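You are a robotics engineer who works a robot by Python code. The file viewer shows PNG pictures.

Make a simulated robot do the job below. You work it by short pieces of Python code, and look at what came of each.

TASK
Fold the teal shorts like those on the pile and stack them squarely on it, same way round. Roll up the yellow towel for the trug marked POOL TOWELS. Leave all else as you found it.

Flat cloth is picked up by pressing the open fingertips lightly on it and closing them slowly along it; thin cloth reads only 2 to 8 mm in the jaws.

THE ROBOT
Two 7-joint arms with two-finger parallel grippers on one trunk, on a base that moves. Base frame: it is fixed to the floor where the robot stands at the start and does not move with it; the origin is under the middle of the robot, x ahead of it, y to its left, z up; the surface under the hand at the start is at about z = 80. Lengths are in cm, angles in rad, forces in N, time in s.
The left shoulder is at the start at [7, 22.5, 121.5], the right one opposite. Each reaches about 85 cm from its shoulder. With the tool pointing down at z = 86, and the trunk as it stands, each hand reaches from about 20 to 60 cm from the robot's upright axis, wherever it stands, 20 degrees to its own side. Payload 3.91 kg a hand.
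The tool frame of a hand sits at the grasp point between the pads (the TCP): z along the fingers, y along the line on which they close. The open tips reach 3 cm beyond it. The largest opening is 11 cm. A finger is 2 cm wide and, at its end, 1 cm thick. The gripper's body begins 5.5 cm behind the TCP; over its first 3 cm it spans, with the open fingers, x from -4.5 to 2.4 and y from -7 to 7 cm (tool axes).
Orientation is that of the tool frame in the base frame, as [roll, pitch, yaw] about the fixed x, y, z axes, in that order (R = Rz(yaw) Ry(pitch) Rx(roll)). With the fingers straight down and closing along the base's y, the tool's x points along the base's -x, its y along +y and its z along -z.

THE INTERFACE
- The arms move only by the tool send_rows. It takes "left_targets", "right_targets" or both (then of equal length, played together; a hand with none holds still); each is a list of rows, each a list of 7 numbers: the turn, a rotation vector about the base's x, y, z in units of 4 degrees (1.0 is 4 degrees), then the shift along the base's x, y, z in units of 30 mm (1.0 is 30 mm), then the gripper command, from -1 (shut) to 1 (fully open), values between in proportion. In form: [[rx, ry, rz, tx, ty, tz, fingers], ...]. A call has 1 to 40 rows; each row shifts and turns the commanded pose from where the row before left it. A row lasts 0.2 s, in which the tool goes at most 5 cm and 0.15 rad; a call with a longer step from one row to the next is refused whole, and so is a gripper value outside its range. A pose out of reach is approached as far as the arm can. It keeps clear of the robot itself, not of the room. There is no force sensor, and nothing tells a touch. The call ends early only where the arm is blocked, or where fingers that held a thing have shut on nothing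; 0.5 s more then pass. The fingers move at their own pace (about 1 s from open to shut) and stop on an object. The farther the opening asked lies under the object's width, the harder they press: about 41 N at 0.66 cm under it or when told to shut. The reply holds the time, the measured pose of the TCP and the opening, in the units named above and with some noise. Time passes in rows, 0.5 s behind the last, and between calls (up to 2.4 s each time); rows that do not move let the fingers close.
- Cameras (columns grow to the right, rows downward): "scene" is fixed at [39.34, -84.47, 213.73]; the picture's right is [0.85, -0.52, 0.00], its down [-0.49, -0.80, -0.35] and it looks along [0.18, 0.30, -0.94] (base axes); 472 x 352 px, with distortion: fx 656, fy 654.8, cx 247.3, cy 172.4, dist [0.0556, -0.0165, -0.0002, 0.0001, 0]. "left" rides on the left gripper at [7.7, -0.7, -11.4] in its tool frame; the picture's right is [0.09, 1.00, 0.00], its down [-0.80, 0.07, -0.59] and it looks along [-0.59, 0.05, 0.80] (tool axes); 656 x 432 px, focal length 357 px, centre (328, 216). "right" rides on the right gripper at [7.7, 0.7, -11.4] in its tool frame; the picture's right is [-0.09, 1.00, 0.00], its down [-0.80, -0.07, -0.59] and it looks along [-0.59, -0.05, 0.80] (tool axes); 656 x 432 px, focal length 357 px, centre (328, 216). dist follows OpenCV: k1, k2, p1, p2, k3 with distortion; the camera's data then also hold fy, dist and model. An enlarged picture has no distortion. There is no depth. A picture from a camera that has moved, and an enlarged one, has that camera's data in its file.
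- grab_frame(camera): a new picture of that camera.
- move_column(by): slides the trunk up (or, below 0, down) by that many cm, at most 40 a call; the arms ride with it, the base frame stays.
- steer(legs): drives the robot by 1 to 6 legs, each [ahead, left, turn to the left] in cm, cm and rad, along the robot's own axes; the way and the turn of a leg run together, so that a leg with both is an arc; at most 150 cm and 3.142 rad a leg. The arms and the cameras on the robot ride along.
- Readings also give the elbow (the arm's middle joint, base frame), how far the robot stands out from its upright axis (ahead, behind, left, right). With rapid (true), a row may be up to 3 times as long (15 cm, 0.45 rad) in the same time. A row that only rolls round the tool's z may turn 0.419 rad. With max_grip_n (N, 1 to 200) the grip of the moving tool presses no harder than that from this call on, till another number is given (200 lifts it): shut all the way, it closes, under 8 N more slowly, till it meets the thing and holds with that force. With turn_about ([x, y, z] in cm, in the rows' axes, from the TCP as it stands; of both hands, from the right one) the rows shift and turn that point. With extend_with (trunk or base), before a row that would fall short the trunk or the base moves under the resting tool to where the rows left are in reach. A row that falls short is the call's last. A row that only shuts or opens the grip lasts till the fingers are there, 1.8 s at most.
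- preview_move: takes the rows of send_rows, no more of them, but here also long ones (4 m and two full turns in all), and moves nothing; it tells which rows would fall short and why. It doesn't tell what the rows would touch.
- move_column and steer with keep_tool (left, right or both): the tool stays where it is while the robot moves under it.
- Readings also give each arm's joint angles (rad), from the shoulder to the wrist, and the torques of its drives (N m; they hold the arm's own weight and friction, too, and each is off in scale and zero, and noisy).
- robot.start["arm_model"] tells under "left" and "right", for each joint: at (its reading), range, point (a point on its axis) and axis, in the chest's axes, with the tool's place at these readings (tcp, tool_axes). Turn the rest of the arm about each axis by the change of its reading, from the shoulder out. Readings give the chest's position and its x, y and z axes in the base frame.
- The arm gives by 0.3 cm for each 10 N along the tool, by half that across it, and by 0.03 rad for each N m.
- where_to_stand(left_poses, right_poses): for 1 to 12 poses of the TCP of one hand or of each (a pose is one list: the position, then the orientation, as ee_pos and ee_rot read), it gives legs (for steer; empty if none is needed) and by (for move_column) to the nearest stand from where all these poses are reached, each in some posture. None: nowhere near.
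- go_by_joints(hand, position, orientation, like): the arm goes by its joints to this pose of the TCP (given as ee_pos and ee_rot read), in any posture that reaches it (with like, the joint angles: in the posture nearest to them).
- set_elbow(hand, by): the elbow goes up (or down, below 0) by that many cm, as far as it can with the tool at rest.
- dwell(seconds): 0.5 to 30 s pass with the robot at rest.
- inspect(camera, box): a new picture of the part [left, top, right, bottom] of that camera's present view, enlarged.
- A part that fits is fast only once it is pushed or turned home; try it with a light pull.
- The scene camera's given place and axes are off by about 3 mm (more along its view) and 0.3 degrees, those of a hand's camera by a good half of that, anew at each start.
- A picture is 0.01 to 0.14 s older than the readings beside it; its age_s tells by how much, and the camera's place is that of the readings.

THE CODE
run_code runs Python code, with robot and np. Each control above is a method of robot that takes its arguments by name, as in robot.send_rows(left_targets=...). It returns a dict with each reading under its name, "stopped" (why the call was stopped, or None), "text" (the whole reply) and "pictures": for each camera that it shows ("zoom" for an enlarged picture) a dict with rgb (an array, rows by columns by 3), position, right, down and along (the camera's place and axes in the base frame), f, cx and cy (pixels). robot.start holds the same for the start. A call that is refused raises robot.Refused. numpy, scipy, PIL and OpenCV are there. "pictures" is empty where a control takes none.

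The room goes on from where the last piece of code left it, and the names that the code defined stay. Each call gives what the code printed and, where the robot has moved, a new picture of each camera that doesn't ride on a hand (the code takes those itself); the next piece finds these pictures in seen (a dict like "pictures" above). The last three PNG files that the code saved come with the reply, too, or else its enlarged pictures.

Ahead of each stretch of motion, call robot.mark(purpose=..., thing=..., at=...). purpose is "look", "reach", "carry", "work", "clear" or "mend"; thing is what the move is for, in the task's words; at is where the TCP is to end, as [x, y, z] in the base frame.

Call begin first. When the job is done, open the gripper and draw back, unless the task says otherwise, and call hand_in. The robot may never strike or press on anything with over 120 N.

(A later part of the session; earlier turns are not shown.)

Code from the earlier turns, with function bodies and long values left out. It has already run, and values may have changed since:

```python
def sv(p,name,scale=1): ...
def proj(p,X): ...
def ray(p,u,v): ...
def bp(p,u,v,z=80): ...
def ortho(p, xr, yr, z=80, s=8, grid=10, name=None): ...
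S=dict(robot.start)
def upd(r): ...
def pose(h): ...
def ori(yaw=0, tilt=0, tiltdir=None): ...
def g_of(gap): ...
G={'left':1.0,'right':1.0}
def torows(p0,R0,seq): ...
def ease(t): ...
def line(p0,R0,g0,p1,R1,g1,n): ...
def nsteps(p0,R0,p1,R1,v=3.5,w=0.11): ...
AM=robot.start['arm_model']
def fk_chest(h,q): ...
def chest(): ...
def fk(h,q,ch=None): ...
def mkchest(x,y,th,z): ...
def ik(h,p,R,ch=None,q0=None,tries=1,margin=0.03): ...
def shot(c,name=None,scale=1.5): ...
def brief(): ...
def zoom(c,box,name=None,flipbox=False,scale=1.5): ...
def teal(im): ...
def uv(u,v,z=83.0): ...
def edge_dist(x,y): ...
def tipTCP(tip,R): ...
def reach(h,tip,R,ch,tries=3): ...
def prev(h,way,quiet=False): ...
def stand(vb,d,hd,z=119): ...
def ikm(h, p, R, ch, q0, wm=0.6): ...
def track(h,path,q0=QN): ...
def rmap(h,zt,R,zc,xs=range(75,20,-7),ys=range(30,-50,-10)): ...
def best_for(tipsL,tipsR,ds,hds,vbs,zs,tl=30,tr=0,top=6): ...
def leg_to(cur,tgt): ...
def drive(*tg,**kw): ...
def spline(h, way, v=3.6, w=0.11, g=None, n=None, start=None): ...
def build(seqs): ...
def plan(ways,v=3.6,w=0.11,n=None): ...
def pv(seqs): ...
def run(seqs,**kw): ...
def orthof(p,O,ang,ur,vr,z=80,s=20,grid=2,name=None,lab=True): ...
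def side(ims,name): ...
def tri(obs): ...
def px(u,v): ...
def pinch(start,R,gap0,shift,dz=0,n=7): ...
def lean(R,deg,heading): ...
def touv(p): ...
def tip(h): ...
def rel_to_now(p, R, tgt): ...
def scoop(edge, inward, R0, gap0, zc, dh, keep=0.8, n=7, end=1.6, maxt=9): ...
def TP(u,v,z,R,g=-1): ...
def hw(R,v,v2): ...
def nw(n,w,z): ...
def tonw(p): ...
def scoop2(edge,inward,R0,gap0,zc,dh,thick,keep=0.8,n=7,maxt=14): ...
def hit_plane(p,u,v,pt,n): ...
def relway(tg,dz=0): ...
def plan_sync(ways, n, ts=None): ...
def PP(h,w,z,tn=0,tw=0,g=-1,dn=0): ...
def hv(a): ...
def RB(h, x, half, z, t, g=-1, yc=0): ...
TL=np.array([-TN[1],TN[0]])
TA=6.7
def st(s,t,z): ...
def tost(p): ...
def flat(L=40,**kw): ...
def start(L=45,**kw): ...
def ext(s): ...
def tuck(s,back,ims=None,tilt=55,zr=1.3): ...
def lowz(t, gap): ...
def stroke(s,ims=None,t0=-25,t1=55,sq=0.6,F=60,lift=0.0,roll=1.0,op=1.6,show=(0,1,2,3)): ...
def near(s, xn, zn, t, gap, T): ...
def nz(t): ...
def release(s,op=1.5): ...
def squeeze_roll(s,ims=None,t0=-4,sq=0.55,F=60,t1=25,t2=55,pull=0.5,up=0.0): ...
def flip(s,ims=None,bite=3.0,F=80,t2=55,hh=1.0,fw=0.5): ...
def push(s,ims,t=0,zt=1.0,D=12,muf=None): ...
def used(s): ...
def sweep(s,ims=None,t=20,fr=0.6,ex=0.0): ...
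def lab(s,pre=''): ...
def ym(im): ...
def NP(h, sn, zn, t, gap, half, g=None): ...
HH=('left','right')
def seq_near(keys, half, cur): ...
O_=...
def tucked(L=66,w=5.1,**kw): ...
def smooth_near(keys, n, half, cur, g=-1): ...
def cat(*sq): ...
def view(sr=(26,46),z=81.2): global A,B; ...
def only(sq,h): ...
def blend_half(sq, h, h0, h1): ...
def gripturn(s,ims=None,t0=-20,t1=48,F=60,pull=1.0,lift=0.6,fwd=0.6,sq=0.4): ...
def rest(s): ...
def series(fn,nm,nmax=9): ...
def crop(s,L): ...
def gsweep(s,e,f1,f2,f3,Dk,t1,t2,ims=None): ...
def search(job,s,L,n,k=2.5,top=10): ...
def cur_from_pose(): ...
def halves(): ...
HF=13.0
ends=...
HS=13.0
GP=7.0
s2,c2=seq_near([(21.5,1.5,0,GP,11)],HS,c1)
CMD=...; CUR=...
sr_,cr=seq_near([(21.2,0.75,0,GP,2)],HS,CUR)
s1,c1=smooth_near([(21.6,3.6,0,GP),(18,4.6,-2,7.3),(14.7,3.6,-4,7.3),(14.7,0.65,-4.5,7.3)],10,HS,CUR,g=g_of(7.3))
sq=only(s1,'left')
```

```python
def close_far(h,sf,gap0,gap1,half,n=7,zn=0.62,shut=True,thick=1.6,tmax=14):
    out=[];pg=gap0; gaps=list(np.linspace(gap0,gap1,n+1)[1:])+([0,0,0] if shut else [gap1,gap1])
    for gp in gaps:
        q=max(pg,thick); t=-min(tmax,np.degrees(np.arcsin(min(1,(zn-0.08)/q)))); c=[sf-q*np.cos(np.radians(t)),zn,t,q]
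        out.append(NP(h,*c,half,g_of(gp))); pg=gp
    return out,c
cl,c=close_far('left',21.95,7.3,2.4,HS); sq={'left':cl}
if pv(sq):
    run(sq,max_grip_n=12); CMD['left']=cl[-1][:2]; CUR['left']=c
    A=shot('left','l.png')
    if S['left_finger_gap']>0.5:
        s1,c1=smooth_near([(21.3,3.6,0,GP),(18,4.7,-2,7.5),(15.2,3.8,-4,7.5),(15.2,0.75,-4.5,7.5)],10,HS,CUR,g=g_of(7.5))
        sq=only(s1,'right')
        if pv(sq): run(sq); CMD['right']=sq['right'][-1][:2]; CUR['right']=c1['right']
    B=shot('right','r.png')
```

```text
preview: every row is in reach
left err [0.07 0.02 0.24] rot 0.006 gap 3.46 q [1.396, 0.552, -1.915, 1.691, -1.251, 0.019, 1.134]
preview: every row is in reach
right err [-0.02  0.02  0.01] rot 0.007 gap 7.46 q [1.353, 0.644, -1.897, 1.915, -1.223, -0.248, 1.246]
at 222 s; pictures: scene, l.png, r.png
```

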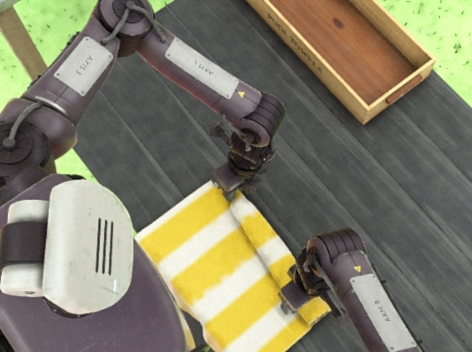

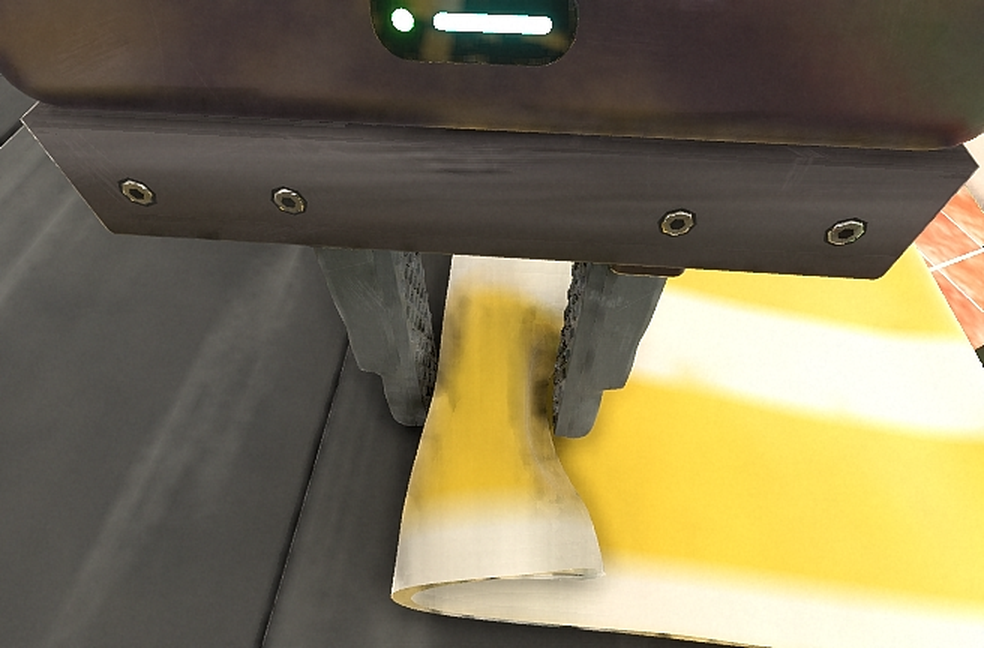

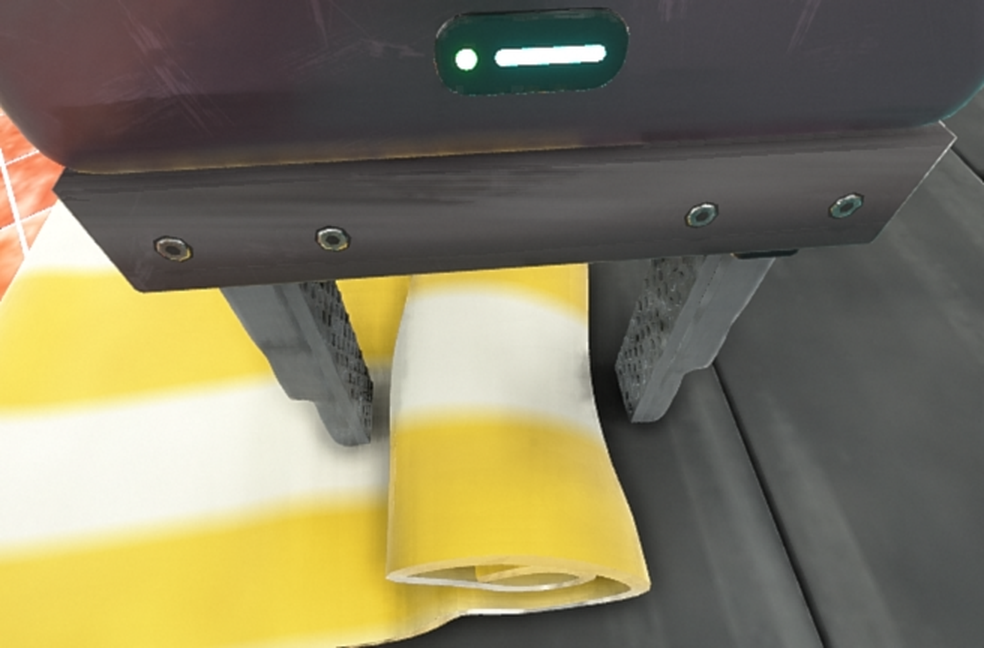

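```python
print(S['left_finger_gap'])
cr_,c=close_far('right',22.4,7.5,3.2,HS,n=6,thick=2.6,zn=0.7); sq={'right':cr_}
if pv(sq):
    run(sq,max_grip_n=12); CMD['right']=cr_[-1][:2]; CUR['right']=c
    A=shot('left','l.png');B=shot('right','r.png'); brief(); print(tost(tip('left')),tost(tip('right')),tip('left')[2],tip('right')[2])
```

```text
1.4
preview: every row is in reach
right err [-0.    0.04  0.35] rot 0.004 gap 4.0 q [1.405, 0.557, -1.92, 1.7, -1.253, 0.023, 1.133]
t 224.2 stopped None
left [61.04, -44.11, 83.48] [-2.894, 0.0, 1.693] gap 1.35 q [1.396, 0.546, -1.915, 1.686, -1.257, 0.024, 1.14] elb [53.3, -21.2, 121.0]
right [64.02, -69.9, 83.65] [2.901, 0.003, -1.452] gap 4.0 q [1.405, 0.557, -1.92, 1.7, -1.253, 0.023, 1.133] elb [61.7, -94.0, 121.3]
base [24.64, -61.27, 0.117] chest [25.06, -61.24, 126.32] out [50.0, 26.0, 44.0, 44.0]
[21.17 13.  ] [ 21.14 -12.95] 80.57148439822183 80.73642232426906
at 225 s; pictures: scene, l.png, r.png
```

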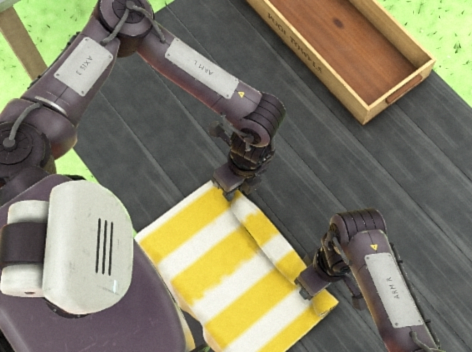

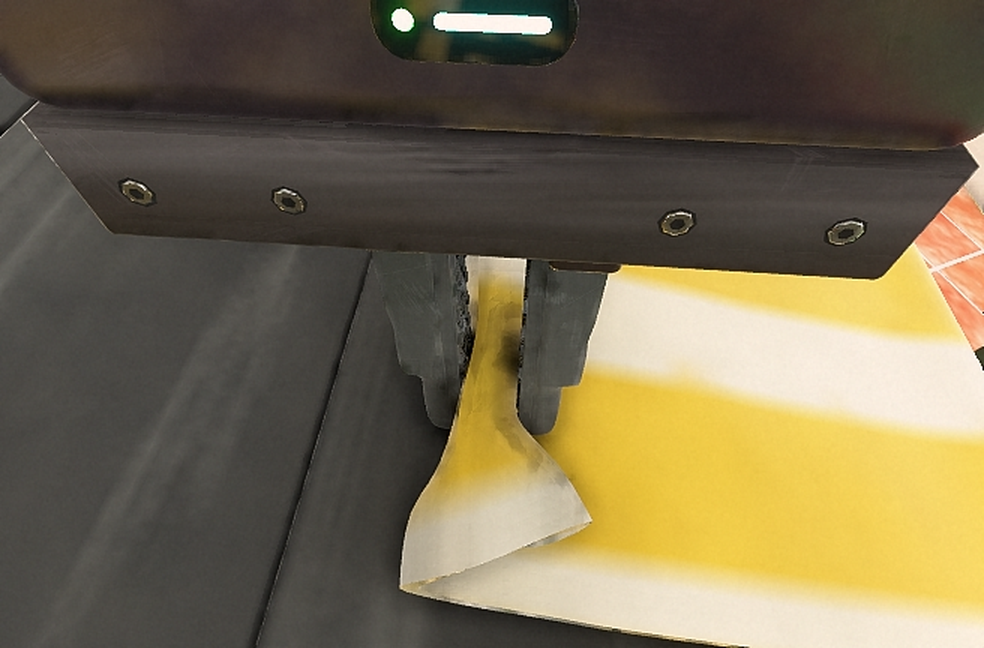

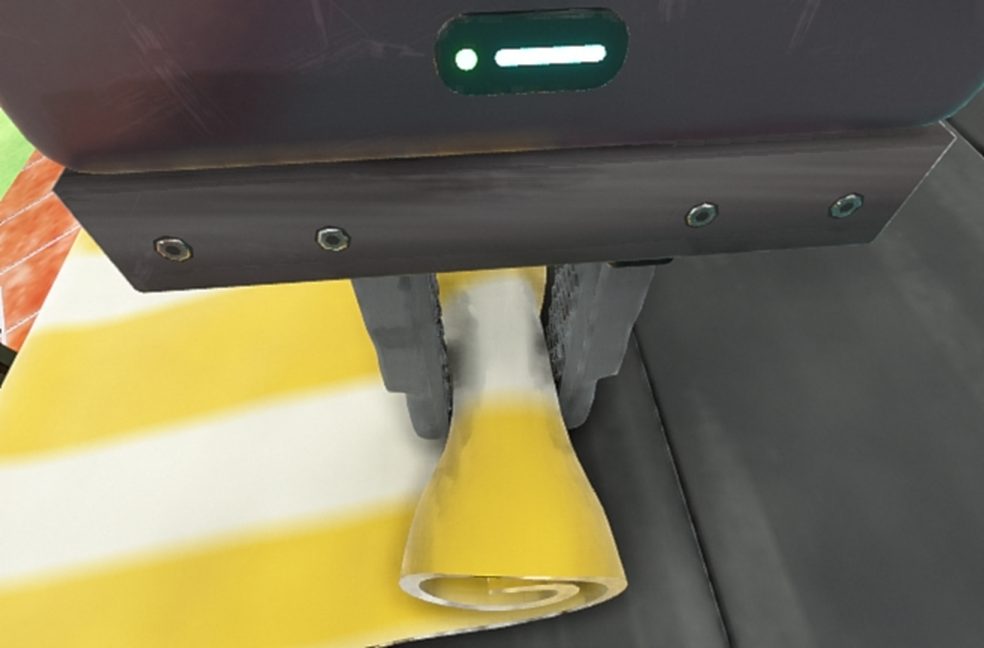

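```python
print(S['left_finger_gap'],S['right_finger_gap'])
gL,gR=1.35,1.35
CUR={'left':[21.17-0.66,0.5,-14,1.35],'right':[21.14-0.66,0.5,-14,1.35]}
s0,_=seq_near([(20.5,0.62,-14,1.35,3,-1)],HS,CUR)
s1,c1=smooth_near([(23,1.3,-8,1.35),(34.3,1.3,0,1.35)],10,HS,CUR)
sq=cat(s0,s1)
if pv(sq):
    robot.mark(purpose='mend',thing='the yellow towel',at=st(43,-13,84.3).tolist())
    r=run(sq)
    if not r['stopped'] and min(S['left_finger_gap'],S['right_finger_gap'])>0.5:
        drive([*st(-8.5,0,0)[:2],np.radians(TA)])
    CMD={}; brief(); print(tost(tip('left')),tost(tip('right')))
    A=shot('left','l.png');B=shot('right','r.png'); Zs=zoom('scene',[200,90,450,350],'z1.png',scale=2)
```

```text
1.35 4.0
preview: every row is in reach
left err [-0.1   0.01  0.02] rot 0.006 gap 1.17 q [1.449, 0.442, -1.913, 1.391, -1.164, -0.04, 0.96]
right err [-0.06  0.07 -0.04] rot 0.008 gap 1.4 q [1.44, 0.442, -1.901, 1.384, -1.175, -0.049, 0.949]
t 230.5 stopped None
left [81.74, -41.86, 84.34] [-3.136, 0.0, 1.686] gap 1.17 q [1.449, 0.443, -1.913, 1.391, -1.164, -0.04, 0.958] elb [63.0, -23.2, 122.4]
right [84.74, -67.65, 84.27] [3.142, -0.004, -1.452] gap 1.4 q [1.44, 0.447, -1.901, 1.391, -1.171, -0.054, 0.951] elb [70.7, -90.1, 122.2]
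base [32.62, -60.43, 0.114] chest [33.08, -60.52, 126.46] out [57.0, 26.0, 41.0, 42.0]
[42.71 12.82] [ 42.7  -13.15]
at 232 s; pictures: scene, l.png, r.png, z1.png
```

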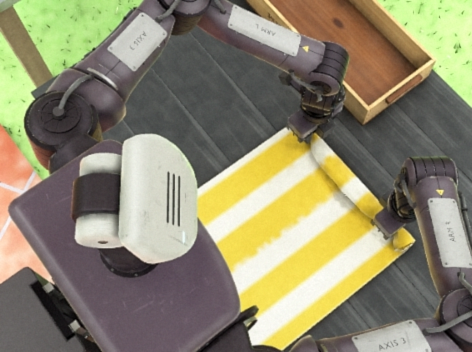

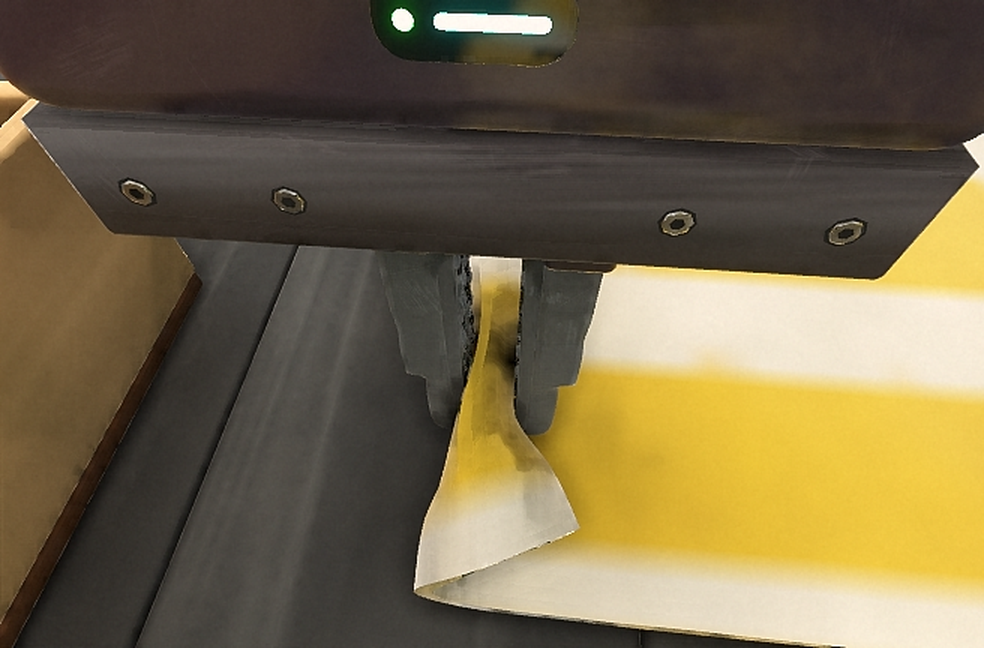

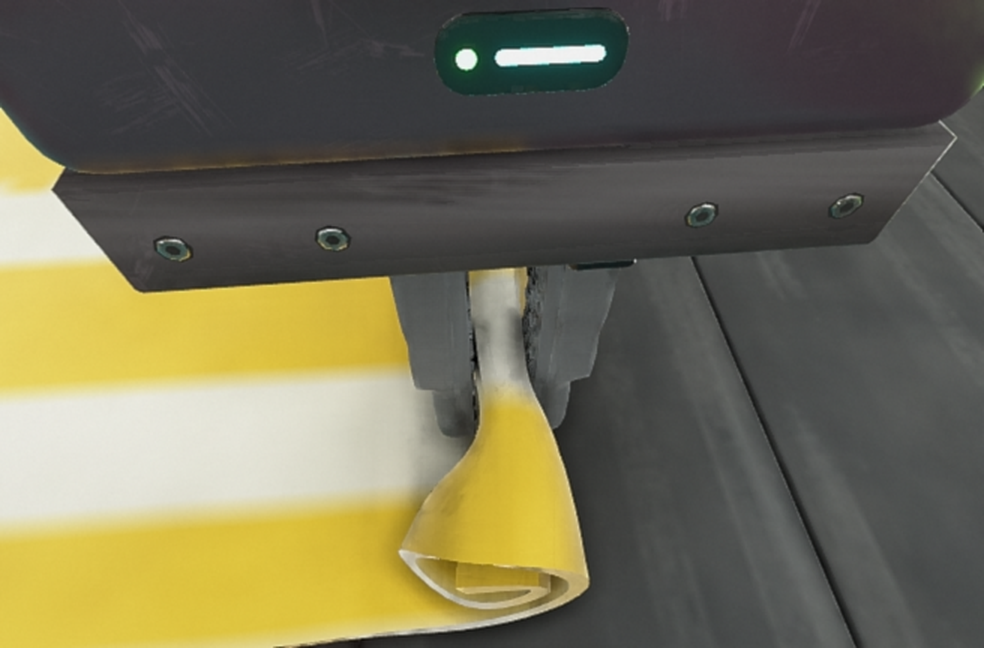

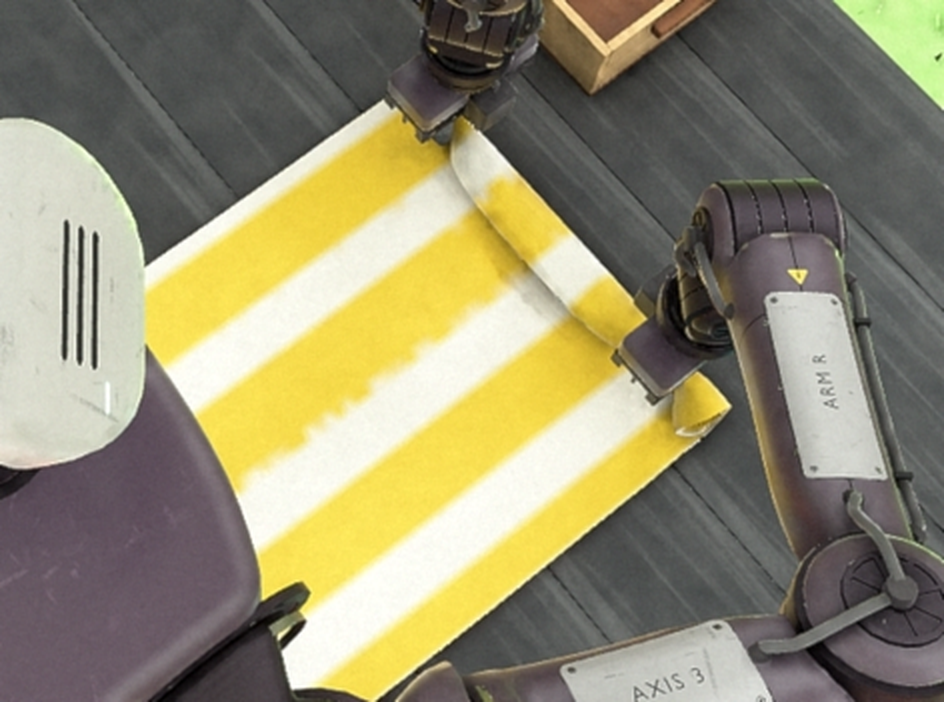

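```python
def open_far(h,sf,gap0,gap1,half,n=4,zn=0.8,t=0):
    out=[];pg=gap0
    for gp in list(np.linspace(gap0,gap1,n+1)[1:])+[gap1]:
        c=[sf-pg*np.cos(np.radians(t)),zn,t,pg]; out.append(NP(h,*c,half,g_of(gp))); pg=gp
    return out,c
CUR={h:[42.05,1.3,0,1.3] for h in HH}
s0,c0=seq_near([(42.0,0.9,8,1.3,2,-1)],HS,CUR)
s1={};c1={}
for h in HH: s1[h],c1[h]=open_far(h,43.9,1.3,7.0,HS,t=4,zn=0.8)
s2,c2=seq_near([(36.9,3.6,0,7.0,3),(35.5,4.5,0,7.0,1)],HS,c1)
s2={h:[(p+np.r_[TL,0]*(1 if h=='left' else -1)*0.6*(i+1)/4,R,g) for i,(p,R,g) in enumerate(s2[h])] for h in HH}
sq=cat(s0,s1,s2)
if pv(sq):
    robot.mark(purpose='clear',thing='the yellow towel',at=sq['right'][-1][0].tolist())
    run(sq,max_grip_n=200); CMD={h:sq[h][-1][:2] for h in sq}; CUR=c2
    view((30,50),81.4); Zs=zoom('scene',[250,90,450,290]); Zprev=Zs; orthof(Zs,O_,TA,(22,50),(-24,24),z=81.4,s=20,name='z1.png'); ends()
```

```text
preview: every row is in reach
left err [-0.01  0.02  0.02] rot 0.002 gap 6.97 q [1.487, 0.565, -1.864, 1.627, -1.236, -0.093, 1.058]
right err [ 0.02 -0.04 -0.02] rot 0.003 gap 7.02 q [1.477, 0.564, -1.848, 1.621, -1.241, -0.101, 1.051]
at 235 s; pictures: scene, o.png, z1.png, e.png
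```

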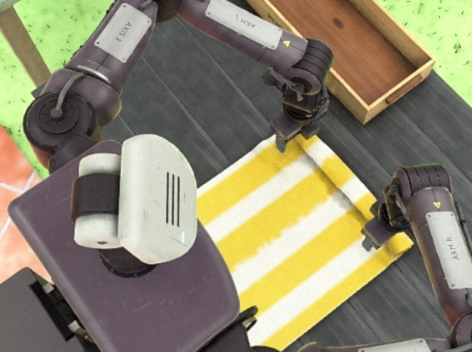

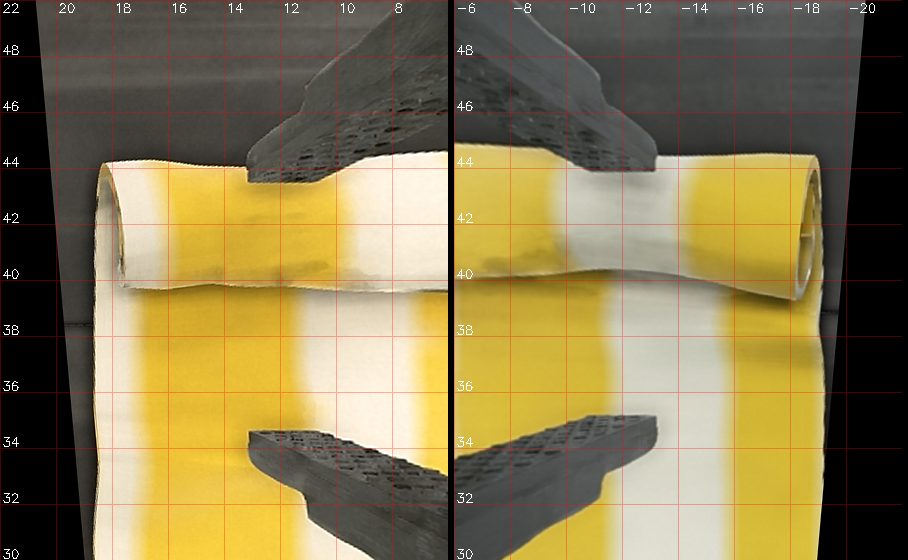

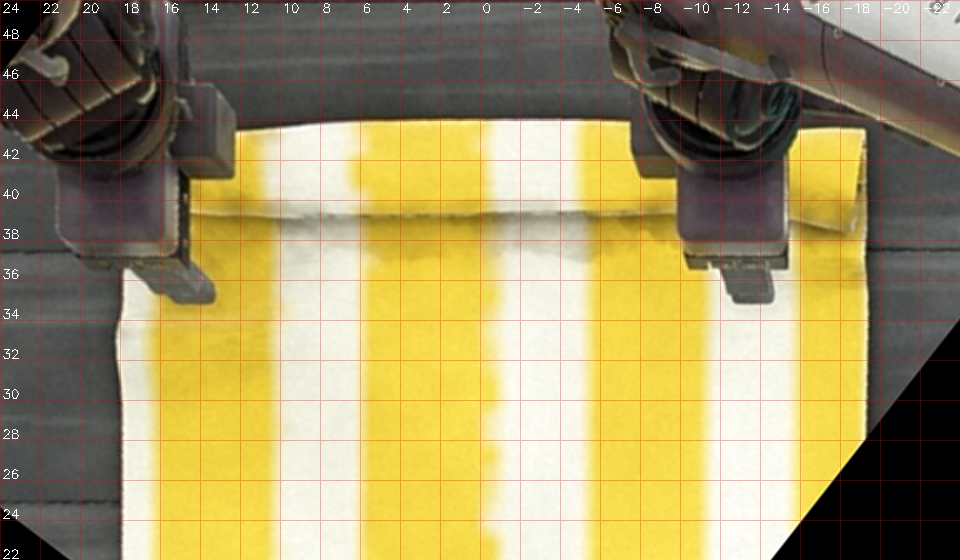

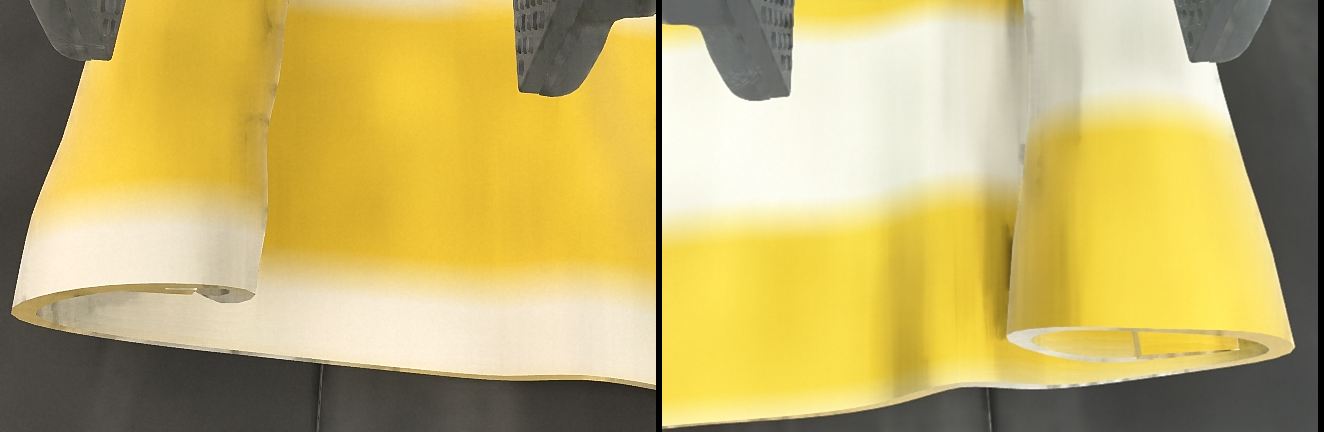

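```python
HS=12.8
s1,c1=smooth_near([(35.3,2.7,0,7),(34.3,1.9,0,7),(28.2,1.75,0,7)],12,HS,CUR,g=g_of(7))
s1a={h:s1[h][:3] for h in HH}
for h in HH: s1a=blend_half(s1a,h,13.6,HS)
sq={h:s1a[h]+s1[h][3:] for h in HH}
if pv(sq):
    robot.mark(purpose='work',thing='the yellow towel',at=sq['right'][-1][0].tolist())
    run(sq); CMD={h:sq[h][-1][:2] for h in sq}; CUR=c1
    Zs=zoom('scene',[230,90,450,310]); orthof(Zs,O_,TA,(22,50),(-24,24),z=81.4,s=20,name='z1.png')
    A=shot('left','l.png');B=shot('right','r.png')
```

```text
preview: every row is in reach
left err [-0.05  0.01  0.01] rot 0.003 gap 6.97 q [1.414, 0.62, -1.904, 1.843, -1.192, -0.239, 1.201]
right err [-0.04 -0.03  0.04] rot 0.003 gap 7.02 q [1.405, 0.62, -1.89, 1.841, -1.197, -0.244, 1.196]
at 238 s; pictures: scene, z1.png, l.png, r.png
```

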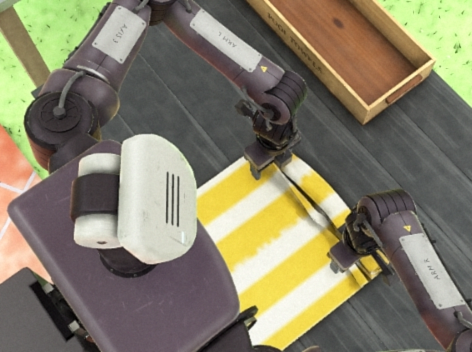

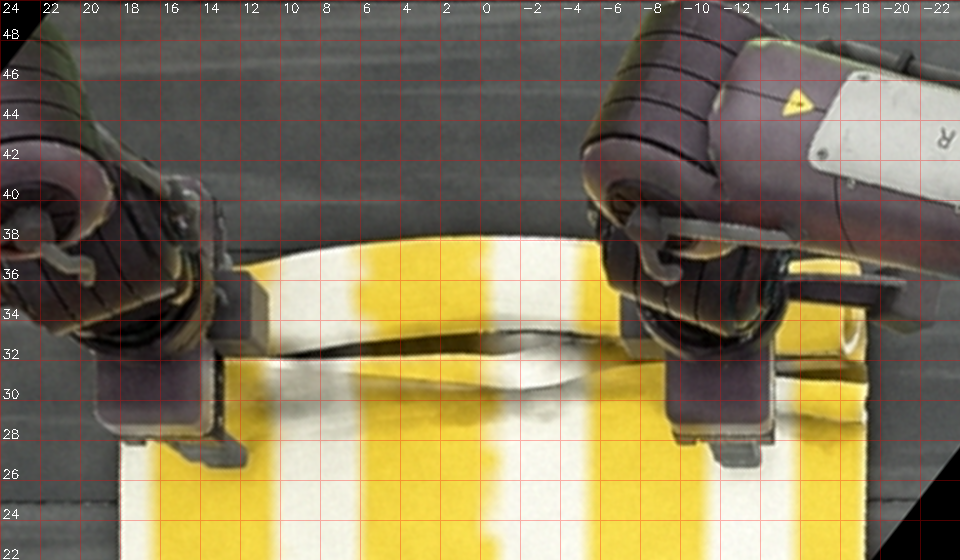

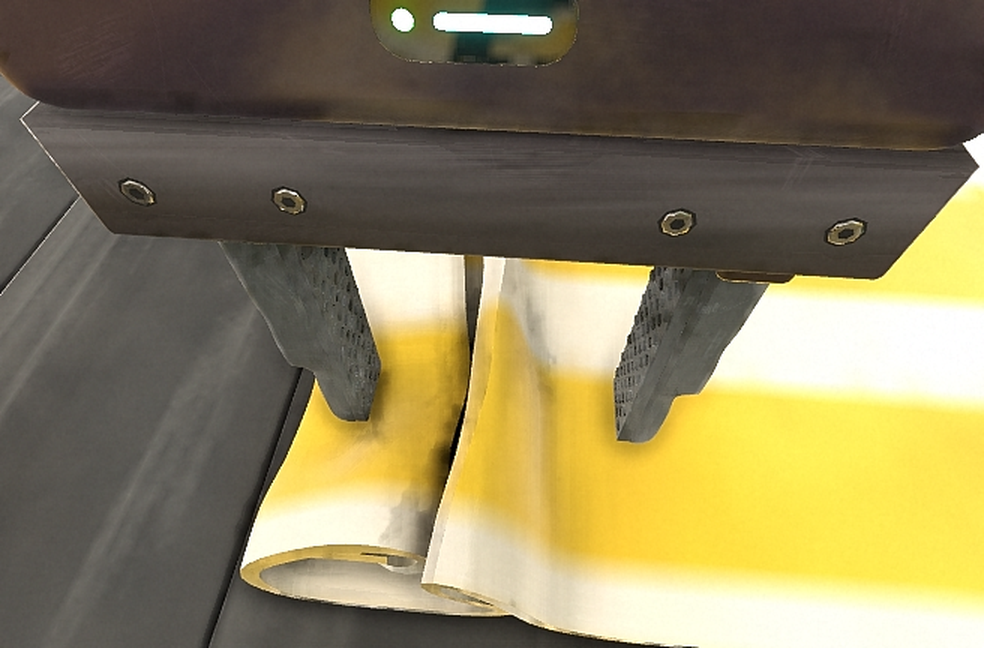

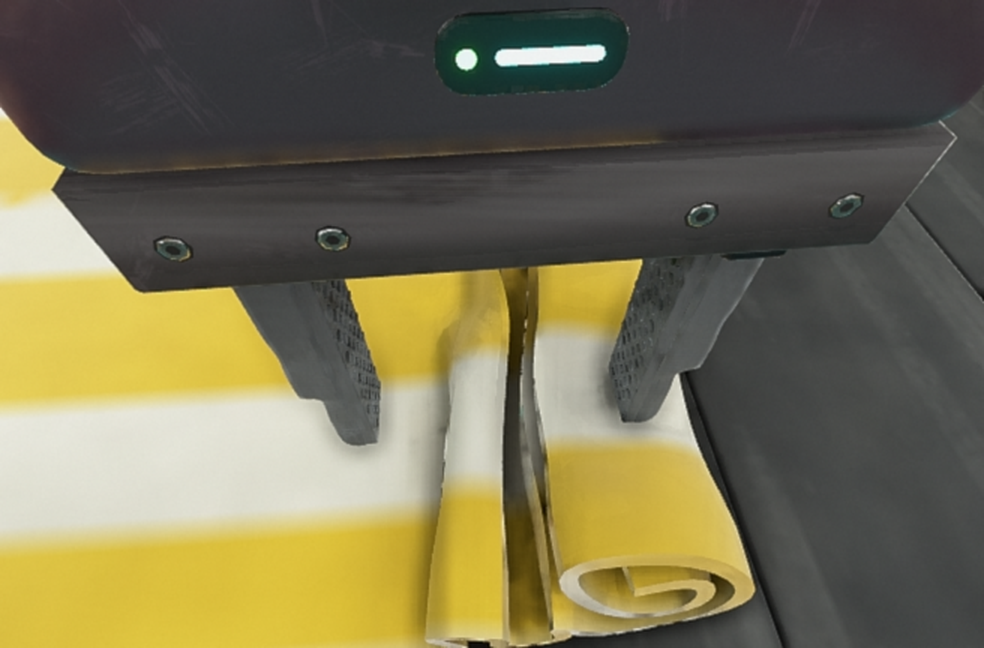

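```python
s1,c1=smooth_near([(35.6,1.75,0,7),(36.2,4.6,0,7)],10,HS,CUR,g=g_of(7))
if pv(s1):
    robot.mark(purpose='mend',thing='the yellow towel',at=s1['right'][-1][0].tolist())
    run(s1); CMD={h:s1[h][-1][:2] for h in s1}; CUR=c1
    Zs=zoom('scene',[230,90,450,310]); orthof(Zs,O_,TA,(22,50),(-24,24),z=81.4,s=20,name='z1.png')
    view((30,50),81.4); ends()
```

```text
preview: every row is in reach
left err [-0.04  0.06  0.01] rot 0.002 gap 6.97 q [1.491, 0.532, -1.862, 1.592, -1.237, -0.08, 1.056]
right err [-0.04  0.    0.05] rot 0.003 gap 7.02 q [1.484, 0.529, -1.852, 1.588, -1.243, -0.084, 1.054]
at 241 s; pictures: scene, r.png, o.png, e.png
```

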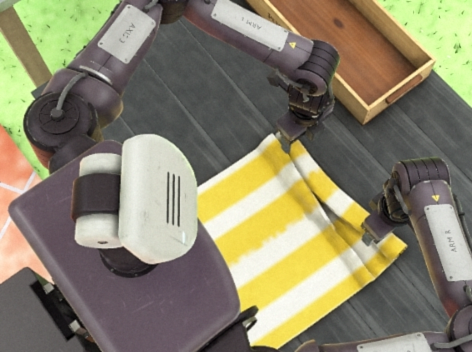

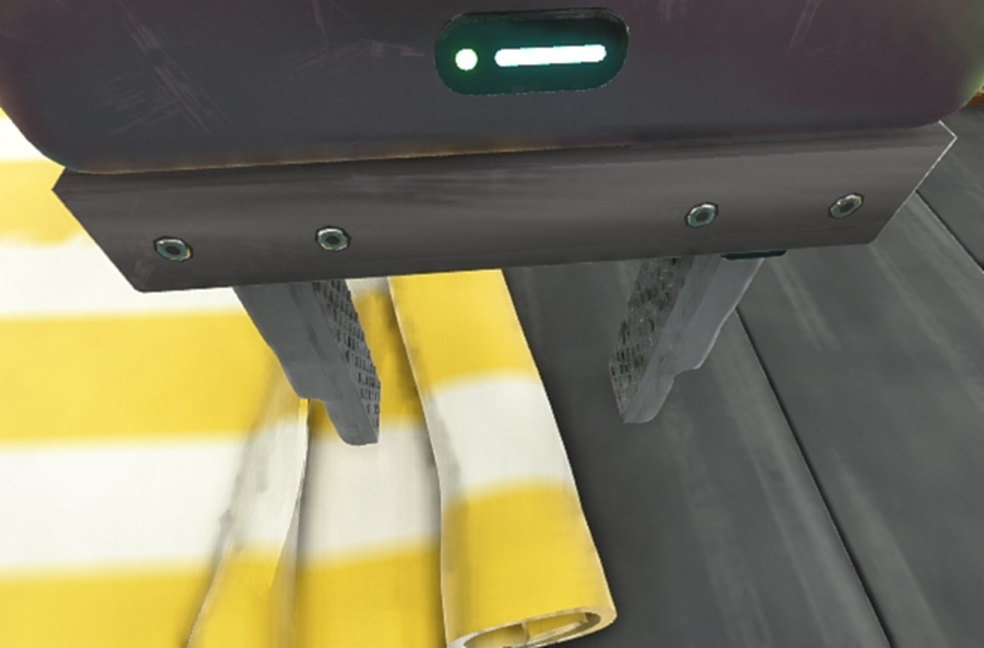

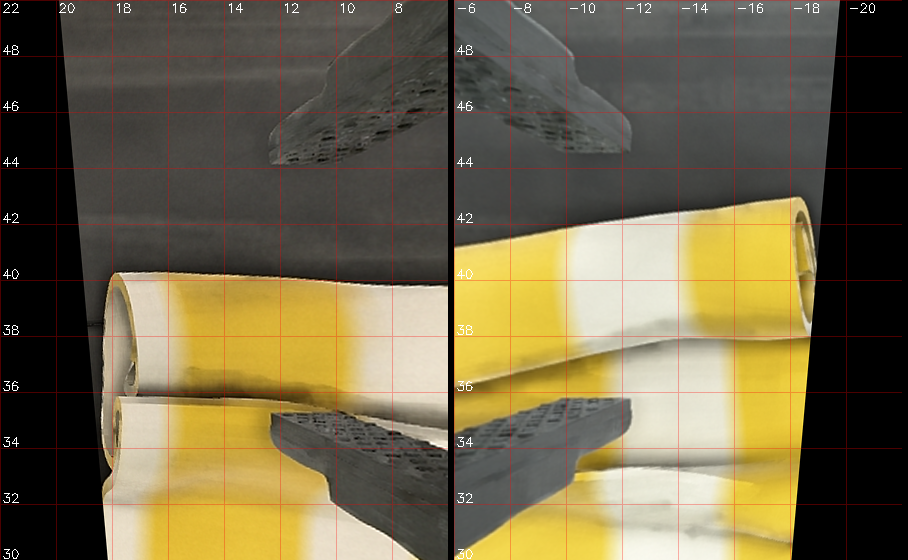

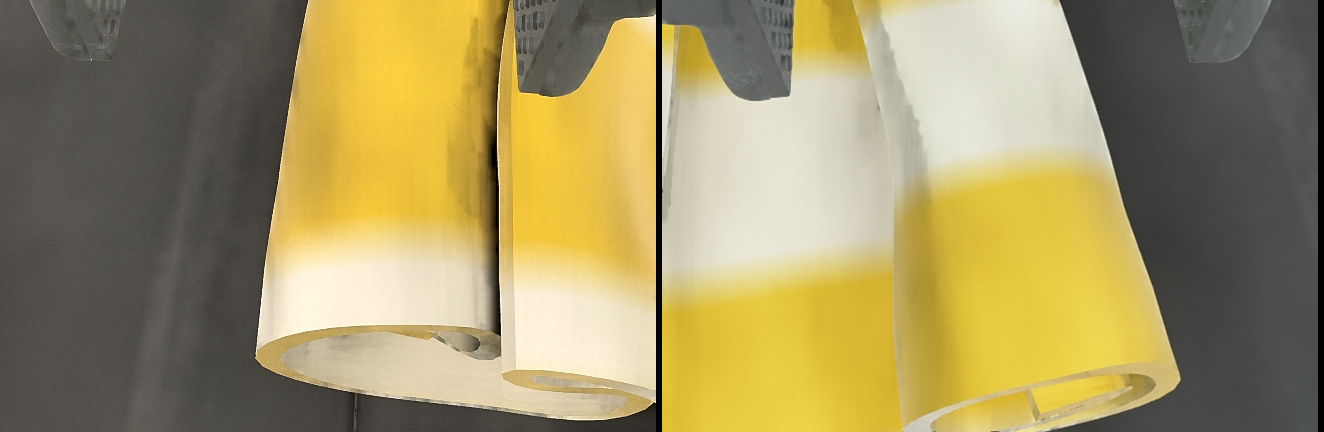

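```python
brief()
print(CUR, CMD.keys(), G)
view((20,55),82)
```

```text
t 240.5 stopped None
left [78.7, -42.18, 87.61] [-3.142, 0.0, 1.686] gap 6.97 q [1.491, 0.532, -1.862, 1.592, -1.237, -0.08, 1.056] elb [61.8, -20.9, 123.7]
right [81.68, -67.66, 87.65] [-3.142, 0.002, -1.452] gap 7.02 q [1.484, 0.529, -1.852, 1.588, -1.243, -0.084, 1.054] elb [70.1, -92.5, 123.6]
base [32.62, -60.42, 0.114] chest [33.03, -60.51, 126.42] out [54.0, 26.0, 44.0, 43.0]
{'left': [36.2, 4.6, 0.0, 7.0], 'right': [36.2, 4.6, 0.0, 7.0]} dict_keys(['left', 'right']) {'left': 0.2727272727272727, 'right': 0.2727272727272727}
at 241 s; pictures: l.png, r.png, o.png
```

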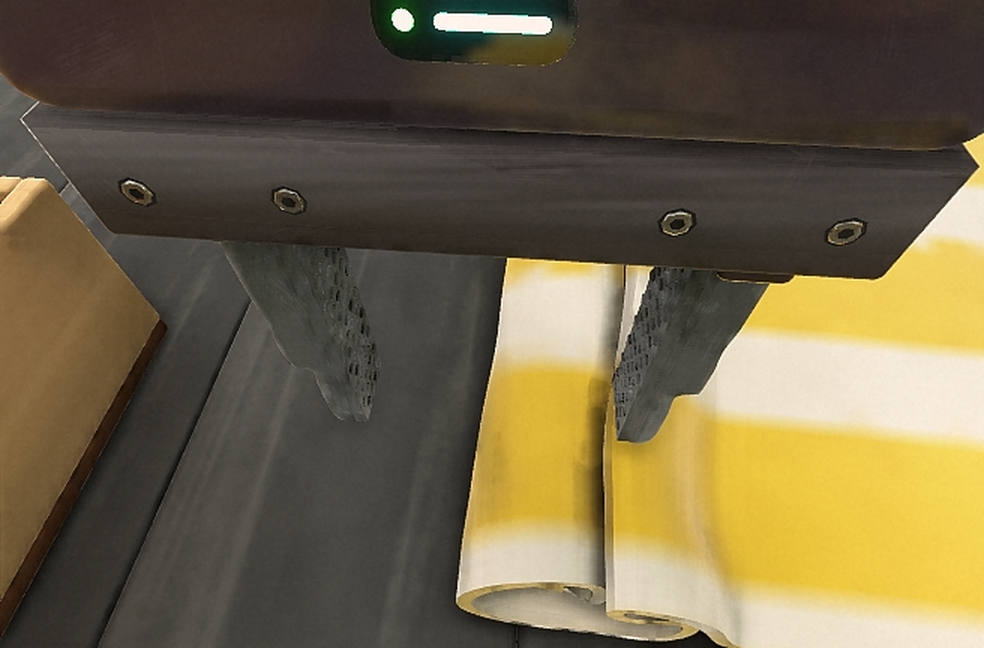

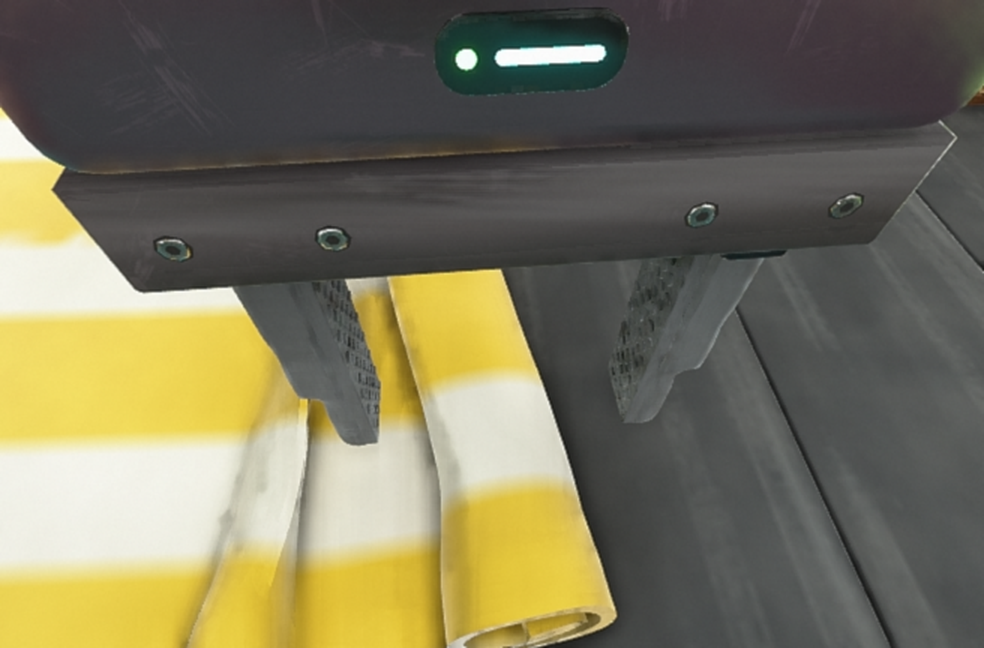

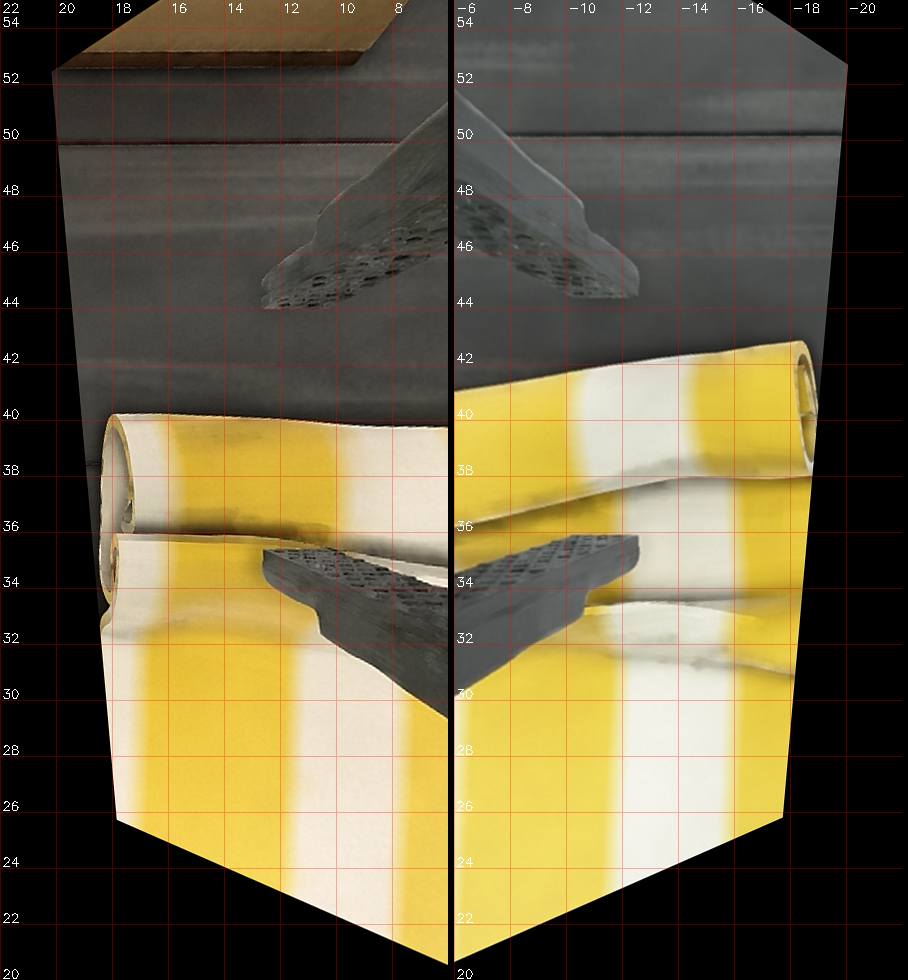

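```python
p=shot('scene','sc.png',2)
ends()
```

```text
at 241 s; pictures: sc.png, e.png
```

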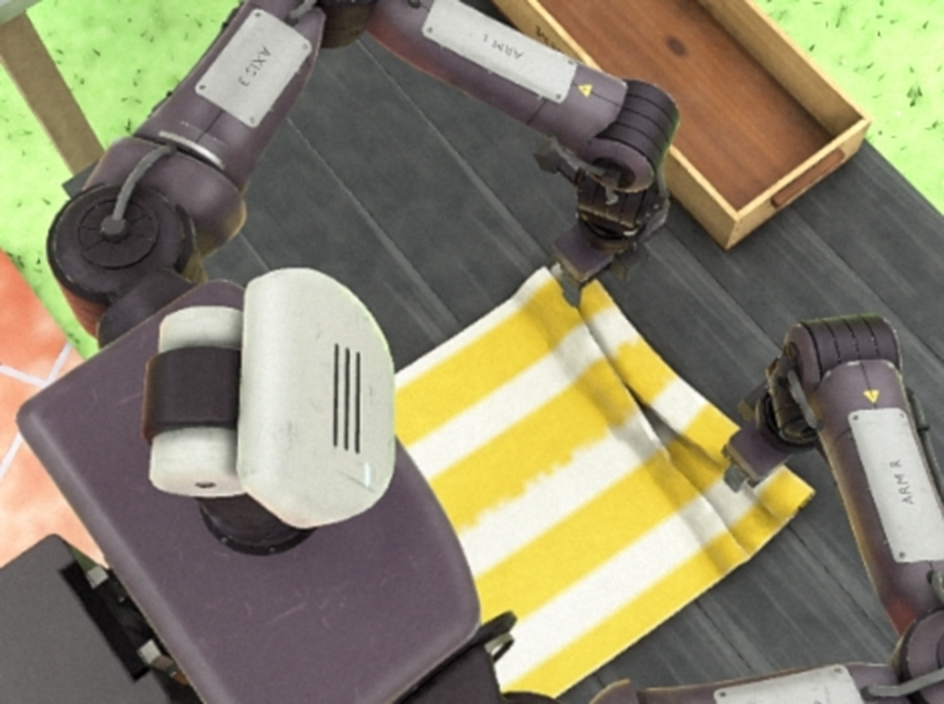

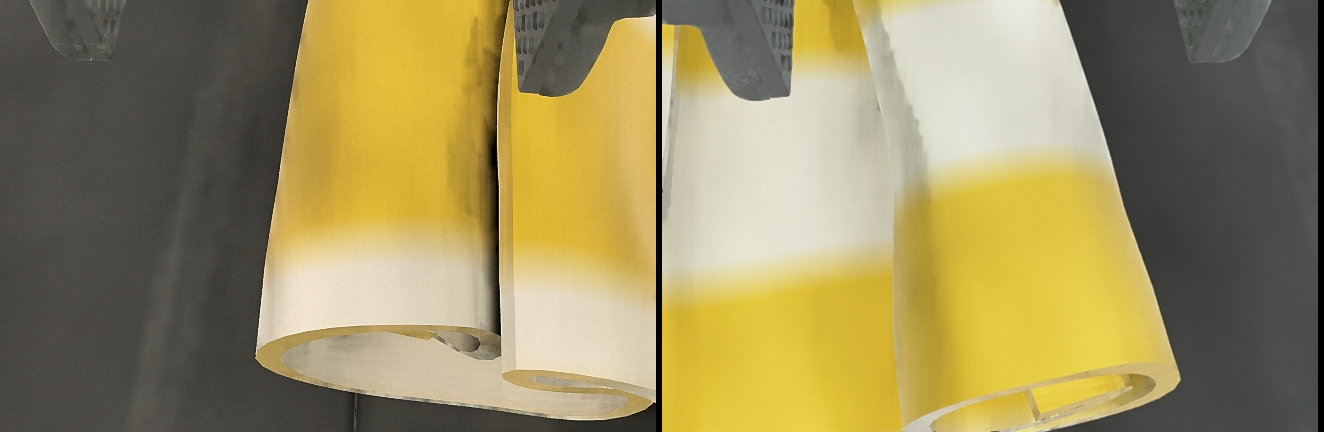

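```python
print(AM['left']['range'])
HALF=12.8
sf=[41.0,43.0]; gap0=4.2; zn=0.9
t0=-np.degrees(np.arcsin((zn-0.08)/gap0)); sn=[x-gap0*np.cos(np.radians(t0)) for x in sf]; print(t0,sn)
s1,c1=seq_near([(sn,3.6,t0,gap0,4),(sn,zn,t0,gap0,4)],HALF,CUR)
s2={};c2={}
for j,h in enumerate(HH): s2[h],c2[h]=close_far(h,sf[j],gap0,1.0,HALF,n=6,zn=zn,thick=1.4,tmax=18)
print(c2)
sq=cat(s1,s2)
if pv(sq):
    robot.mark(purpose='mend',thing='the yellow towel',at=[float(x) for x in sq['left'][-1][0]])
    run(sq,max_grip_n=20); CMD={h:sq[h][-1][:2] for h in sq}; CUR=c2
    view((24,50),81.5)
```

```text
[[-1.15192, 2.96706], [-0.40143, 2.56563], [-2.56563, 2.56563], [0.03491, 2.51327], [-1.46608, 1.46608], [-2.00713, 2.00713], [-3.00197, 3.00197]]
-11.258632785404284 [np.float64(36.88082532538374), np.float64(38.88082532538374)]
{'left': [np.float64(39.668520877186786), 0.9, -18, 1.4], 'right': [np.float64(41.668520877186786), 0.9, -18, 1.4]}
preview: every row is in reach
left err [-0.05 -0.05  0.36] rot 0.007 gap 1.14 q [1.456, 0.232, -2.042, 1.038, -1.3, 0.384, 0.812]
right err [-0.01  0.08  0.3 ] rot 0.005 gap 1.07 q [1.454, 0.148, -2.098, 0.89, -1.295, 0.464, 0.75]
at 246 s; pictures: scene, l.png, r.png, o.png
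```

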